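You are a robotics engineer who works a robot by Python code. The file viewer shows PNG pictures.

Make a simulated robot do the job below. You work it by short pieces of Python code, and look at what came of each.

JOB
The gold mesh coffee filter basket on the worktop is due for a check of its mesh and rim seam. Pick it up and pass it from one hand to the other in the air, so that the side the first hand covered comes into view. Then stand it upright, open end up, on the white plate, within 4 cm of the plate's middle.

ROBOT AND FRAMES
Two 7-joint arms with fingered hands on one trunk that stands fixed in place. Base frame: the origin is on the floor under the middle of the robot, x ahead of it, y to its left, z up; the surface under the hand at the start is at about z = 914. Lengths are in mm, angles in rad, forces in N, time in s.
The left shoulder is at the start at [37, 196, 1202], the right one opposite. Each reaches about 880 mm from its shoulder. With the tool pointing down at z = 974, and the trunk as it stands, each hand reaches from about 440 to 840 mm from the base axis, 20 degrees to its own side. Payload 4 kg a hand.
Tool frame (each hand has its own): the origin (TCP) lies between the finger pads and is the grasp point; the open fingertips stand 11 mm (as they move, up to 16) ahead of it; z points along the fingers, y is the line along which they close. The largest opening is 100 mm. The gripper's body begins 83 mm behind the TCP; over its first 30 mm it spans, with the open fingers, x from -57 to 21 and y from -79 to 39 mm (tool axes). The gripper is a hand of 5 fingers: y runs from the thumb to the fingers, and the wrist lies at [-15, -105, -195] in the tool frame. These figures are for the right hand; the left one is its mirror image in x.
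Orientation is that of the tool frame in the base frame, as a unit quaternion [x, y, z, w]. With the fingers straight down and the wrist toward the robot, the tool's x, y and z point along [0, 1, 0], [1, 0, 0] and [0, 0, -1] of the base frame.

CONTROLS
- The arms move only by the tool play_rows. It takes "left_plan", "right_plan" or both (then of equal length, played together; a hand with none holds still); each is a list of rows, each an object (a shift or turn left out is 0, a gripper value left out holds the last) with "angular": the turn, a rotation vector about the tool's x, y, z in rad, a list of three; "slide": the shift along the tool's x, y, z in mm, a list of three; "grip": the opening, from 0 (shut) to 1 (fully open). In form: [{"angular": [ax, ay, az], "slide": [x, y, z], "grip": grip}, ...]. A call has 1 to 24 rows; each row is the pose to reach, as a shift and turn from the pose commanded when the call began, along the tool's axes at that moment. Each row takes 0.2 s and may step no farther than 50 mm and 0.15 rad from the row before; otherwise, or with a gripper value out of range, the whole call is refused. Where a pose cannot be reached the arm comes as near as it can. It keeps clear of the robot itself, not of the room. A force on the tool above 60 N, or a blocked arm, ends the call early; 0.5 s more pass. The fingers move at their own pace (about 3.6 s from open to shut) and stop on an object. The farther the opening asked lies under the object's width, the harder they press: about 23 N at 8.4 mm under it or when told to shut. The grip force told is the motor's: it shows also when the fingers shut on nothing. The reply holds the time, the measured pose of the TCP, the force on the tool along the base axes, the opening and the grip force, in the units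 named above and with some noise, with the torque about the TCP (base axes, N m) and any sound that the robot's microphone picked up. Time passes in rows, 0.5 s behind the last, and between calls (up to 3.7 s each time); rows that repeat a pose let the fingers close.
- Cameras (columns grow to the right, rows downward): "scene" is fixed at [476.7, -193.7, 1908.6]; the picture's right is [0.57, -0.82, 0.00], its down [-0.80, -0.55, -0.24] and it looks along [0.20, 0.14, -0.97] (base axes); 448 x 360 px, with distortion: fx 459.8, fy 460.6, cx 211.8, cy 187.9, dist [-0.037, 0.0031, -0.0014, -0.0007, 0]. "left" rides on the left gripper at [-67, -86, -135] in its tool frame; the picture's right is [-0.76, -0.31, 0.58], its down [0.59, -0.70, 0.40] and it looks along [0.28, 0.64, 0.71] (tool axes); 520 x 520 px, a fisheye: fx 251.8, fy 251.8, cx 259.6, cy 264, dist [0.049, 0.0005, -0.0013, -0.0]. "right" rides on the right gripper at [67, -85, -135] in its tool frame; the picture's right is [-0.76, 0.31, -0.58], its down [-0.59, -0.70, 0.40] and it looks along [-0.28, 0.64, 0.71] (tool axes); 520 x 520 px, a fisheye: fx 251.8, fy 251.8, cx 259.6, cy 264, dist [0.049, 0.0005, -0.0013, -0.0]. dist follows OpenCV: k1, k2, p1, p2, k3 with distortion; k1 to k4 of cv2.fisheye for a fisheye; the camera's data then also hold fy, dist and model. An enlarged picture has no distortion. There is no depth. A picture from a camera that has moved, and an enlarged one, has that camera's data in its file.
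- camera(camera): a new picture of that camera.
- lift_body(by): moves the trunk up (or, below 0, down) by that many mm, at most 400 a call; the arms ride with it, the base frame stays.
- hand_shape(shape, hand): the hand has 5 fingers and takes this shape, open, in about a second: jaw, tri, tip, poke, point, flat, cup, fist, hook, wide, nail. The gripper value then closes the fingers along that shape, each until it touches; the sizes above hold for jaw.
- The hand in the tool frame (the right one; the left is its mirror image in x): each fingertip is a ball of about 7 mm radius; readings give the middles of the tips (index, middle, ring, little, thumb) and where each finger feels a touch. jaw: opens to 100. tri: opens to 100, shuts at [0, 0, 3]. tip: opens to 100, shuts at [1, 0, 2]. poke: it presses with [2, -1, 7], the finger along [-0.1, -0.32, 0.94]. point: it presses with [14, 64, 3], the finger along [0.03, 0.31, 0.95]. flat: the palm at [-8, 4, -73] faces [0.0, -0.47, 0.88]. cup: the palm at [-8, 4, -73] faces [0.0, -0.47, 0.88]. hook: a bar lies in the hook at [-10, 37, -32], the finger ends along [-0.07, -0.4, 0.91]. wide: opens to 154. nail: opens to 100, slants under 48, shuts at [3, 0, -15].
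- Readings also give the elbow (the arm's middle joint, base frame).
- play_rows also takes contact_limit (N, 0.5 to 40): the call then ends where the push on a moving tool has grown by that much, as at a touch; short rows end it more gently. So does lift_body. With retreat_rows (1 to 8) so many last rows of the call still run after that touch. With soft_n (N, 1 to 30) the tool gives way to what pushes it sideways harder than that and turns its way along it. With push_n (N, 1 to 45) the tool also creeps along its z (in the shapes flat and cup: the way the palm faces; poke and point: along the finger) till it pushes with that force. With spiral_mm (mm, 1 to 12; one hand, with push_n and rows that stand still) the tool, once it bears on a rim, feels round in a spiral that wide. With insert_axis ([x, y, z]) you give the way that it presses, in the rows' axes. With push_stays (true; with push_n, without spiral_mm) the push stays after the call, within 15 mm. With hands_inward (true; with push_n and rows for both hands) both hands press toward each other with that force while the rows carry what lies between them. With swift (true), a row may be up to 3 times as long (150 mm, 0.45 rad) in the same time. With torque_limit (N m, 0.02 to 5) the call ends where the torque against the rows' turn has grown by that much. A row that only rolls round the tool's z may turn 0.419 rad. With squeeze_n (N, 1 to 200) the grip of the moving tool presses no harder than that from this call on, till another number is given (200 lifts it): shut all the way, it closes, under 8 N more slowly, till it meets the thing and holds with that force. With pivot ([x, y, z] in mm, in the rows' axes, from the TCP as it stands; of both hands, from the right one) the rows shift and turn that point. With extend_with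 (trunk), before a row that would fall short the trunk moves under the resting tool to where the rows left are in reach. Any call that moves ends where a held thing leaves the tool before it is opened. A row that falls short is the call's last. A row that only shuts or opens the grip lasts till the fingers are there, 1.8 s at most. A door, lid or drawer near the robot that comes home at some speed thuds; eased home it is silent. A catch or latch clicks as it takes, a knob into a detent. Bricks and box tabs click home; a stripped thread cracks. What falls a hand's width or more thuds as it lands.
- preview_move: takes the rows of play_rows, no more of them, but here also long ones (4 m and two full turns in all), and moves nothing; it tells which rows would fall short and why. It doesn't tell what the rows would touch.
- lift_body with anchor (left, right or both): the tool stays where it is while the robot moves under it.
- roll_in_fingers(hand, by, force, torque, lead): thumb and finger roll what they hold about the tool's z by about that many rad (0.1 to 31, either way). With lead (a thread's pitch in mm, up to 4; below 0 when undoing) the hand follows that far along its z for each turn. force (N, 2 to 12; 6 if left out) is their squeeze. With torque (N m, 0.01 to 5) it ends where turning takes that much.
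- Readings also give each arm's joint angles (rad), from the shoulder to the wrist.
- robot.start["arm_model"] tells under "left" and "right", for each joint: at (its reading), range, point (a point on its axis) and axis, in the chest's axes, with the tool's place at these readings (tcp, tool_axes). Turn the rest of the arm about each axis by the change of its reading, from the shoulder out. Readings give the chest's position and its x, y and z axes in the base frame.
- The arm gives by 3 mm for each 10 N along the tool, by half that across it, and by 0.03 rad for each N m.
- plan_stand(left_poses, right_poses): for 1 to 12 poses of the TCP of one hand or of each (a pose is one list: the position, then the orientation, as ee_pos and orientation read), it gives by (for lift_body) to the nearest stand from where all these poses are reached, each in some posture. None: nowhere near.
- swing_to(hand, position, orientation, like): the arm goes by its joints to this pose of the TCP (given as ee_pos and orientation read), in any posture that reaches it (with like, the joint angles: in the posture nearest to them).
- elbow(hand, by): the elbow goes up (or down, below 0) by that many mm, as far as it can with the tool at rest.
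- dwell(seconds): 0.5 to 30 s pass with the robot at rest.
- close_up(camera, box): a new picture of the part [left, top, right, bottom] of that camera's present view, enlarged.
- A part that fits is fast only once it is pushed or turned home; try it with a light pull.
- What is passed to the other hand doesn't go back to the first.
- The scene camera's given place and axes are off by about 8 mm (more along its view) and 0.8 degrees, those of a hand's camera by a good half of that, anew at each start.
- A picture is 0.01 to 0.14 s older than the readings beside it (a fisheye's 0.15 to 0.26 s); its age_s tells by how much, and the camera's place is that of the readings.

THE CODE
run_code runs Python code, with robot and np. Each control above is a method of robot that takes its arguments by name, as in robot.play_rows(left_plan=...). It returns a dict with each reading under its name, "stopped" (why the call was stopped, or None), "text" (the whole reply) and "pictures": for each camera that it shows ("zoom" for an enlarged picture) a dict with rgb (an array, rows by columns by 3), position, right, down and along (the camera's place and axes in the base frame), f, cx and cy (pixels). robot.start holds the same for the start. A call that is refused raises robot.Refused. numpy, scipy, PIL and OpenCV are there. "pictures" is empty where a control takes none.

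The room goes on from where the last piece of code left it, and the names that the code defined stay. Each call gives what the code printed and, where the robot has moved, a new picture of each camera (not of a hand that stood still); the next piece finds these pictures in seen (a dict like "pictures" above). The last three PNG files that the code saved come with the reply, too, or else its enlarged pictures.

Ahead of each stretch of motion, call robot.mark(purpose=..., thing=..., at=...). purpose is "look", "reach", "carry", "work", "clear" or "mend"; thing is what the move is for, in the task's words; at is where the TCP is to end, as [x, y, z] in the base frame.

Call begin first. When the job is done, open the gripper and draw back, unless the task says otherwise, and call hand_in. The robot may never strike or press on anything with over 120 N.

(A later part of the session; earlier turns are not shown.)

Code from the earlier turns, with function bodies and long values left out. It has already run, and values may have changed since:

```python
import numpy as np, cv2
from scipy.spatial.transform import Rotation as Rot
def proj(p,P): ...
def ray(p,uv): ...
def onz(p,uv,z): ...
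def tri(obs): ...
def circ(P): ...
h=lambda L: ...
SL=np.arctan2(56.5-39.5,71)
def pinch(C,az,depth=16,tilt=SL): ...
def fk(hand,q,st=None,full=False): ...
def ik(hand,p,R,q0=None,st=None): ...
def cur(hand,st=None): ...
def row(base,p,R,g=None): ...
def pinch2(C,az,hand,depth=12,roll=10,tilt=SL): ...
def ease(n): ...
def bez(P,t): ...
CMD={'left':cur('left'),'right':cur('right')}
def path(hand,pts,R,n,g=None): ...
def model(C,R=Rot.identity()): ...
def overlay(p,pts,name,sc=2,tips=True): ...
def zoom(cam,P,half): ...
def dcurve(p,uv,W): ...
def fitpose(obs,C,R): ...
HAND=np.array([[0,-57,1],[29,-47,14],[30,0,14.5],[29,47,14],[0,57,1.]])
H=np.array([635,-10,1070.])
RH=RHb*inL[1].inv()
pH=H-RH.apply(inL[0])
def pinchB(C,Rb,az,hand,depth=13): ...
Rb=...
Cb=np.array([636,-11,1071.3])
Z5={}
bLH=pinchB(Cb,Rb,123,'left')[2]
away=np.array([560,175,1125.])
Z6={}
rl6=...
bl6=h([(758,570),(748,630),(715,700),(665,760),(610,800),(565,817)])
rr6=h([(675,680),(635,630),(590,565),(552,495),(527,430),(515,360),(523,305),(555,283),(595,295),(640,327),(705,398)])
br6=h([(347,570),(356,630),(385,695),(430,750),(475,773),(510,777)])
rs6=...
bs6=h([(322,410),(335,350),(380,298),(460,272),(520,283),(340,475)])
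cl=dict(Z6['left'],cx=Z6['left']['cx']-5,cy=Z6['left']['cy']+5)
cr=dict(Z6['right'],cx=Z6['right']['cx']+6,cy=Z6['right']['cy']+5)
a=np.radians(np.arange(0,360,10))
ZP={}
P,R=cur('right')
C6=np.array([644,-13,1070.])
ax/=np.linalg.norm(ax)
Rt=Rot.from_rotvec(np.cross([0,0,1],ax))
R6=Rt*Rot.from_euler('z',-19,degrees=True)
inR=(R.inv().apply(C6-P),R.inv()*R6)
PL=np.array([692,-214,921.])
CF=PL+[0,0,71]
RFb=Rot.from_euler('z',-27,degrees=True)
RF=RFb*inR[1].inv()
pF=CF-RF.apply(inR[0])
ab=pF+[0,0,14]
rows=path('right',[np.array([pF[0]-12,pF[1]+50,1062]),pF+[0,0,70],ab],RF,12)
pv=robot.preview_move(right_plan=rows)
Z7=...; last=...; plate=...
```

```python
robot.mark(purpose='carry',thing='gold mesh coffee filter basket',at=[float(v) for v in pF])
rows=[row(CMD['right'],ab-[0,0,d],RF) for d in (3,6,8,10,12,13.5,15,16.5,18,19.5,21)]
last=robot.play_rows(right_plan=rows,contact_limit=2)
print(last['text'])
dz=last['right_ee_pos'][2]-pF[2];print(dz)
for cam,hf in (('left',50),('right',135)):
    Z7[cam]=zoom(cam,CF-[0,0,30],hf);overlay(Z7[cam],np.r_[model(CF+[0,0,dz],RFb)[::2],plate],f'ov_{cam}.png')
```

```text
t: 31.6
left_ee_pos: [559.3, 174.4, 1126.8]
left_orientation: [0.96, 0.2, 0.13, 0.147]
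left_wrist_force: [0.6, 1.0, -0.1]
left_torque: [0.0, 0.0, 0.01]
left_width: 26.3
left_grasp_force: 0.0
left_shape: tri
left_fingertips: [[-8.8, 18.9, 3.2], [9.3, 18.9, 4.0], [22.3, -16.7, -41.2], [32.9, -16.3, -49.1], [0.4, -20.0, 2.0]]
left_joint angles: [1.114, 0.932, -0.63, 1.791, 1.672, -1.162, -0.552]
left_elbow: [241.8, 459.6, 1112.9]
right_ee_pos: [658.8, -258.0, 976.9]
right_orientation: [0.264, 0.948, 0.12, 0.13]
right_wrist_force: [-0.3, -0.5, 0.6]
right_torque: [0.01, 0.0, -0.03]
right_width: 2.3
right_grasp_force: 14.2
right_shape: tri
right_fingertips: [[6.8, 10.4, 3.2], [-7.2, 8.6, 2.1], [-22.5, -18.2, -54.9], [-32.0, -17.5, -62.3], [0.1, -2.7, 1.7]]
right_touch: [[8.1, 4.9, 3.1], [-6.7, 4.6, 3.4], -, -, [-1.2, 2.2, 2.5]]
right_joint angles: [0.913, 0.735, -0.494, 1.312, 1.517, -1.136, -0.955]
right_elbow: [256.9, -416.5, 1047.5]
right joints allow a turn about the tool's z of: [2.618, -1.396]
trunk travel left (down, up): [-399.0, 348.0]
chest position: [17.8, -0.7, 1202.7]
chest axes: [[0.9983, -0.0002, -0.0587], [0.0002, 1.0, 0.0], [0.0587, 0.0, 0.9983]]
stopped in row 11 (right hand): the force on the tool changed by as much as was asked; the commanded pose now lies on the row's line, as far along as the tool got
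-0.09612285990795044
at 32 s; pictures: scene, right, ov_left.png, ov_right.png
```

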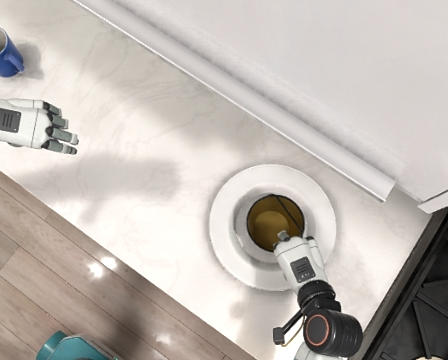

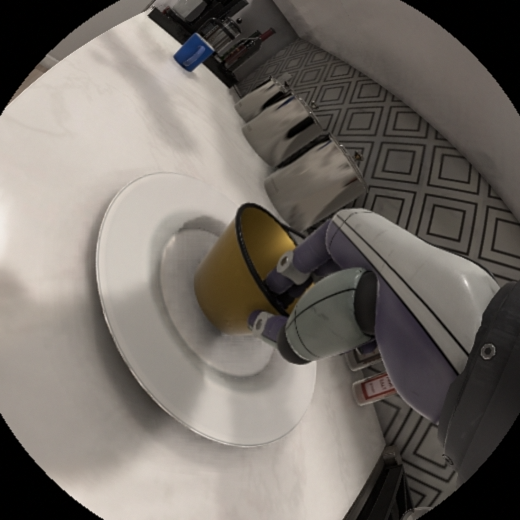

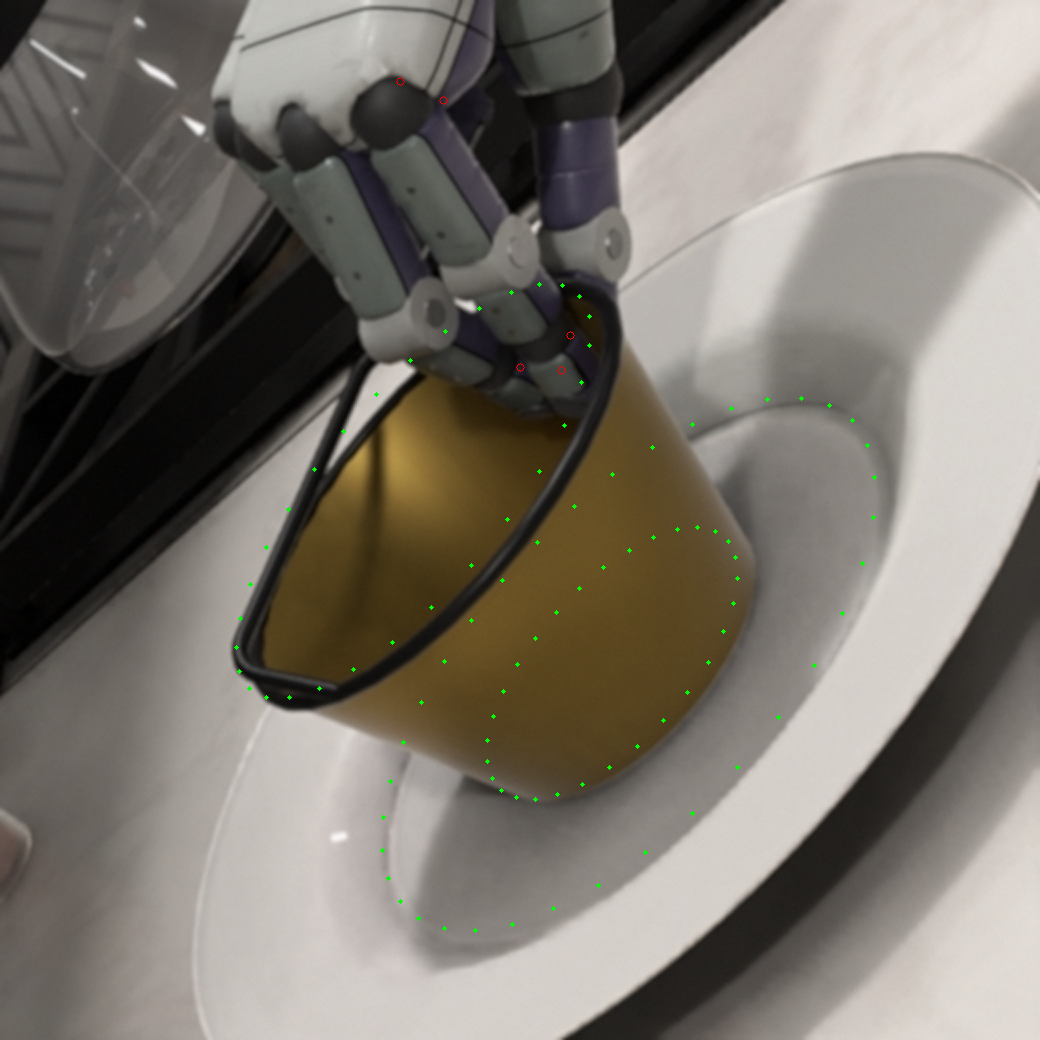

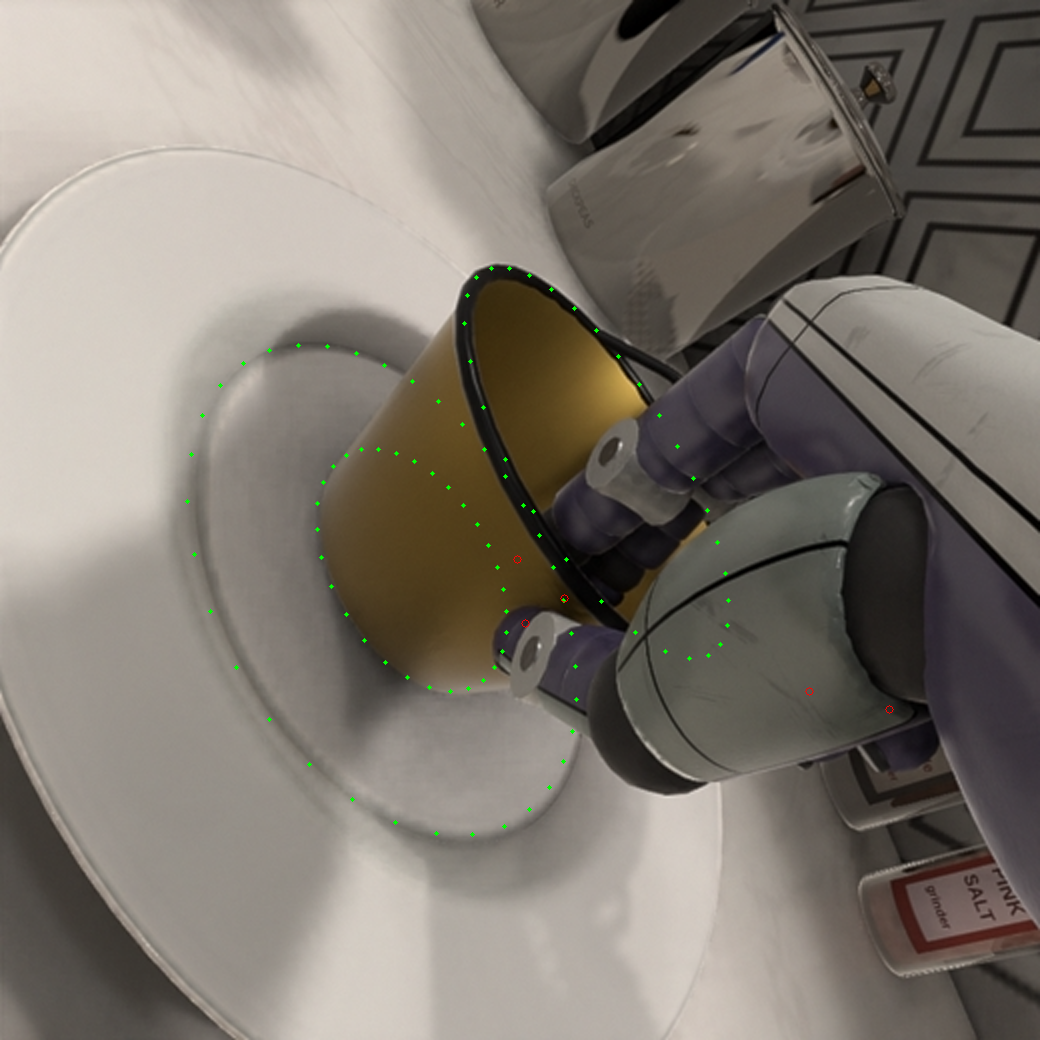

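```python
P,R=cur('right');CMD['right']=(P,RF)
o=(P-CF)*[1,1,0];o/=np.linalg.norm(o);bk=o*np.sin(SL)+np.array([0,0,np.cos(SL)])
end=np.array([570,-320,1125.])
robot.mark(purpose='clear',thing='gold mesh coffee filter basket',at=[float(v) for v in end])
last=robot.play_rows(right_plan=[{'grip':0.28}])
print(last['stopped'],last['right_width'],last.get('right_touch'),last['right_fingertips'])
if last['stopped'] is None and not last.get('right_touch'):
    rows=path('right',[P+65*bk,P+105*bk,end],RF,11)
    for r_ in rows:
        r_['grip']=1.0 if RF.apply(r_['slide'])[2]>65 else 0.28
    last=robot.play_rows(right_plan=rows,left_plan=[{'grip':1.0}]*len(rows));CMD['right']=(end,RF)
print(last['text'])
Z8={}
for cam,hf in (('scene',75),('left',55),('right',110)):
    Z8[cam]=zoom(cam,CF-[0,0,40],hf);overlay(Z8[cam],np.r_[model(CF,RFb)[::2],plate],f'ov_{cam}.png',tips=False)
```

```text
None 29.4 None [[8.4, 21.9, 4.1], [-9.0, 21.2, 4.0], [-23.3, -17.1, -43.0], [-32.7, -15.5, -51.7], [0.1, -21.3, 3.4]]
right max step 25.2 0.0
t: 35.9
left_ee_pos: [559.2, 174.4, 1126.9]
left_orientation: [0.96, 0.2, 0.13, 0.147]
left_wrist_force: [0.4, 1.0, 1.0]
left_torque: [-0.01, 0.0, 0.02]
left_width: 99.2
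left_grasp_force: 0.0
left_shape: tri
left_fingertips: [[-8.6, 54.7, 0.5], [8.5, 57.1, 4.1], [22.3, -16.7, -41.2], [32.9, -16.3, -49.1], [0.0, -58.2, 3.3]]
left_joint angles: [1.114, 0.93, -0.63, 1.791, 1.672, -1.162, -0.552]
left_elbow: [241.8, 459.6, 1112.9]
right_ee_pos: [569.7, -319.6, 1122.4]
right_orientation: [0.264, 0.948, 0.12, 0.13]
right_wrist_force: [0.2, 0.3, 0.0]
right_torque: [0.02, 0.03, -0.01]
right_width: 99.2
right_grasp_force: 0.0
right_shape: tri
right_fingertips: [[9.0, 55.2, -0.4], [-8.2, 57.4, 4.2], [-23.8, -17.2, -40.8], [-32.4, -16.2, -49.3], [0.4, -58.3, 3.1]]
right_joint angles: [0.96, 1.002, -0.328, 1.588, 1.681, -1.36, -0.742]
right_elbow: [207.1, -480.9, 1106.0]
left joints allow a turn about the tool's z of: [2.618, -3.142]
right joints allow a turn about the tool's z of: [3.491, -2.269]
trunk travel left (down, up): [-399.0, 348.0]
chest position: [17.8, -0.8, 1202.7]
chest axes: [[0.9983, 0.0002, -0.0586], [-0.0002, 1.0, 0.0], [0.0586, 0.0, 0.9983]]
at 36 s; pictures: scene, right, left, ov_scene.png, ov_left.png, ov_right.png
```

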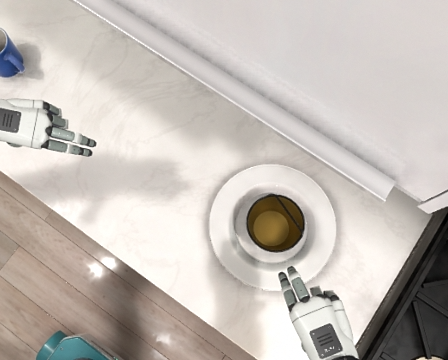

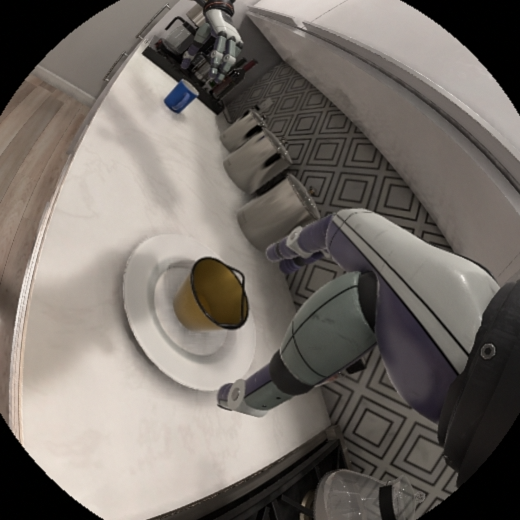

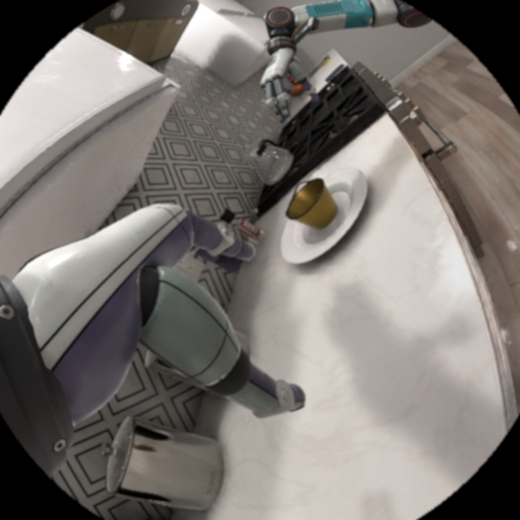

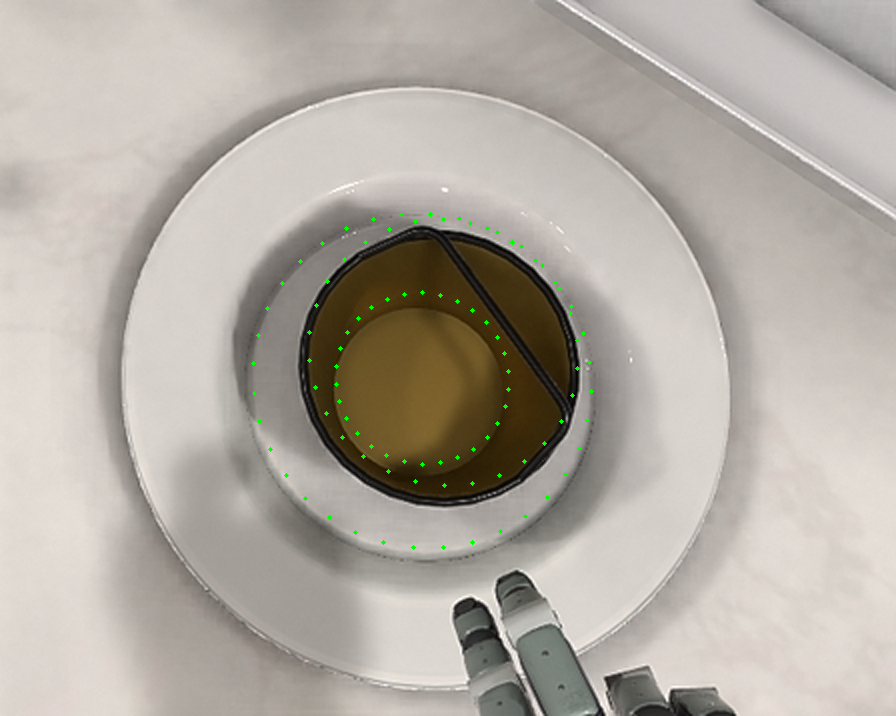

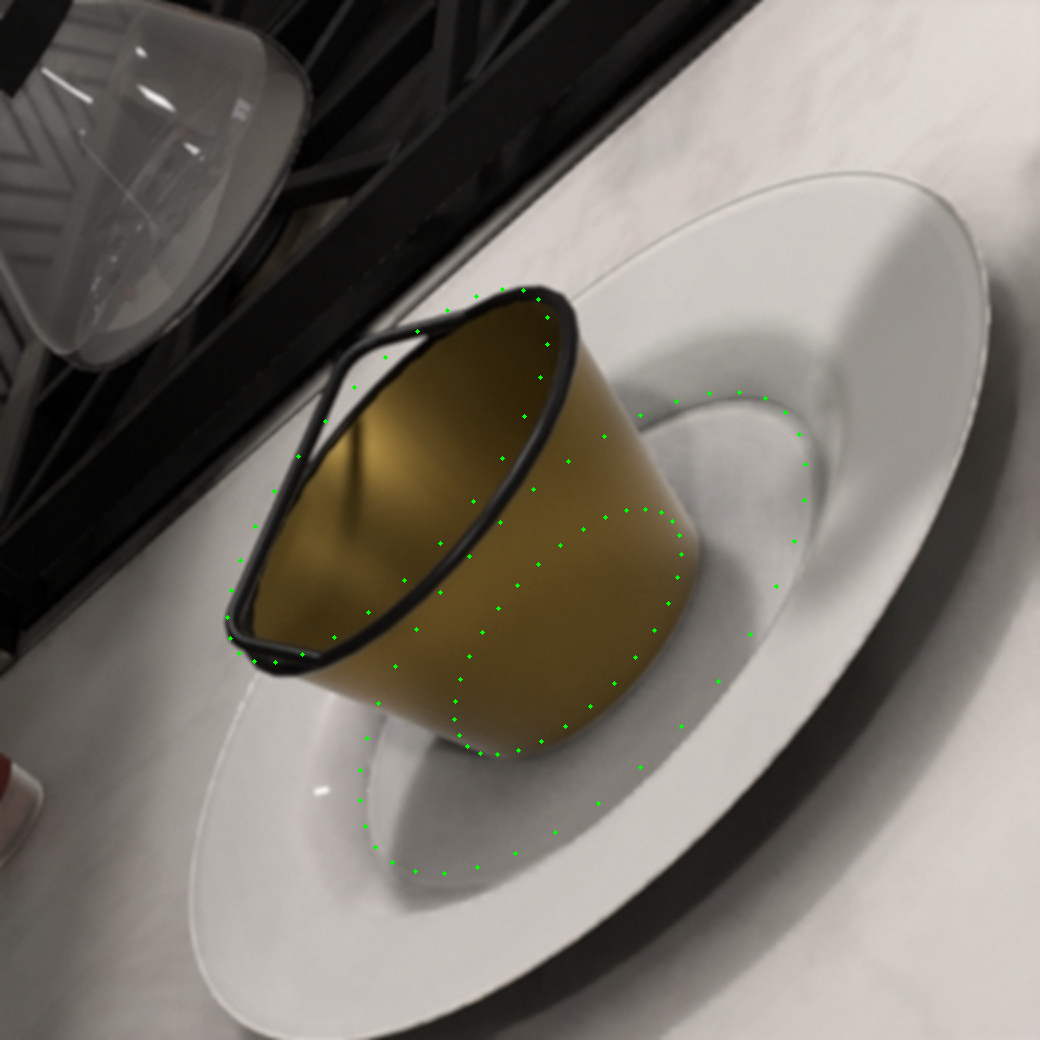

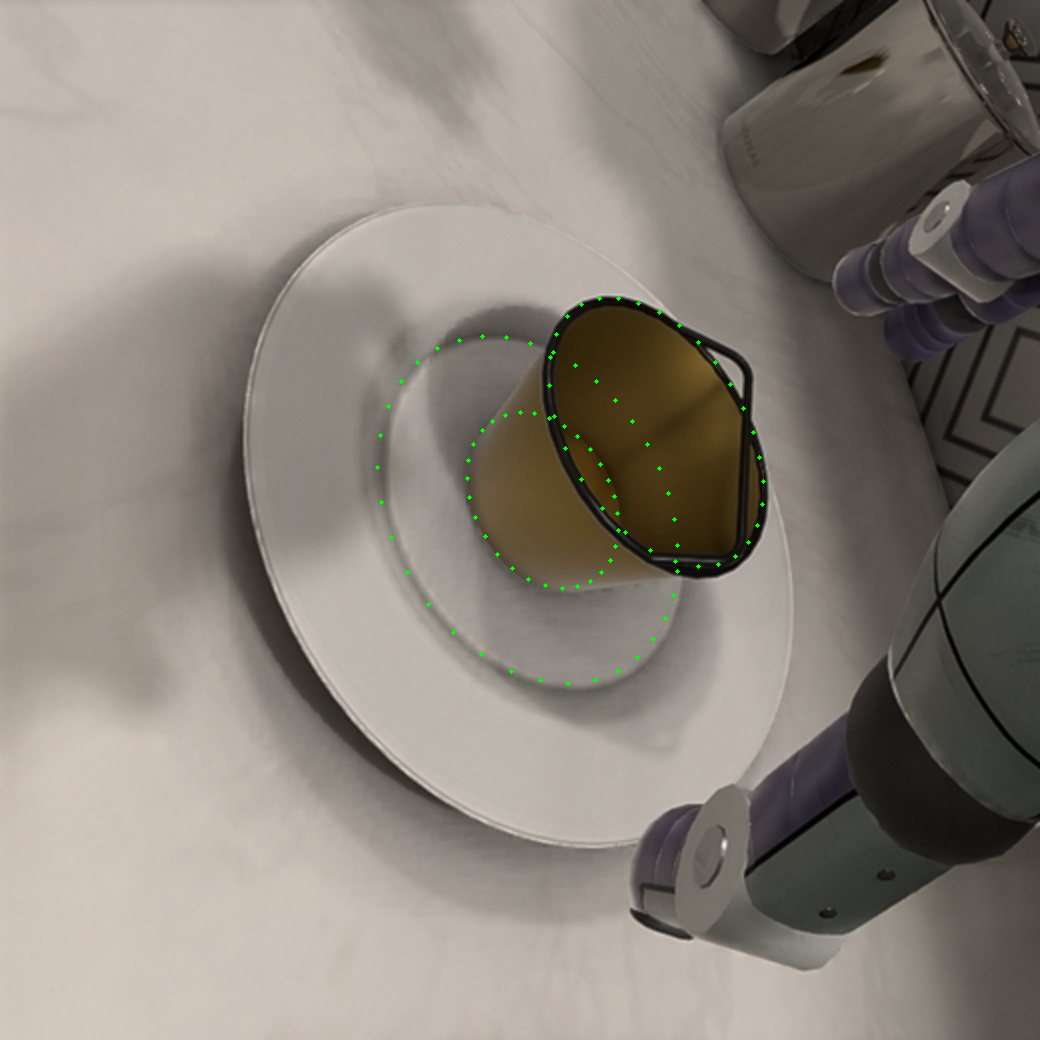

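Request:
hand_in()

```text
Handed in.
```

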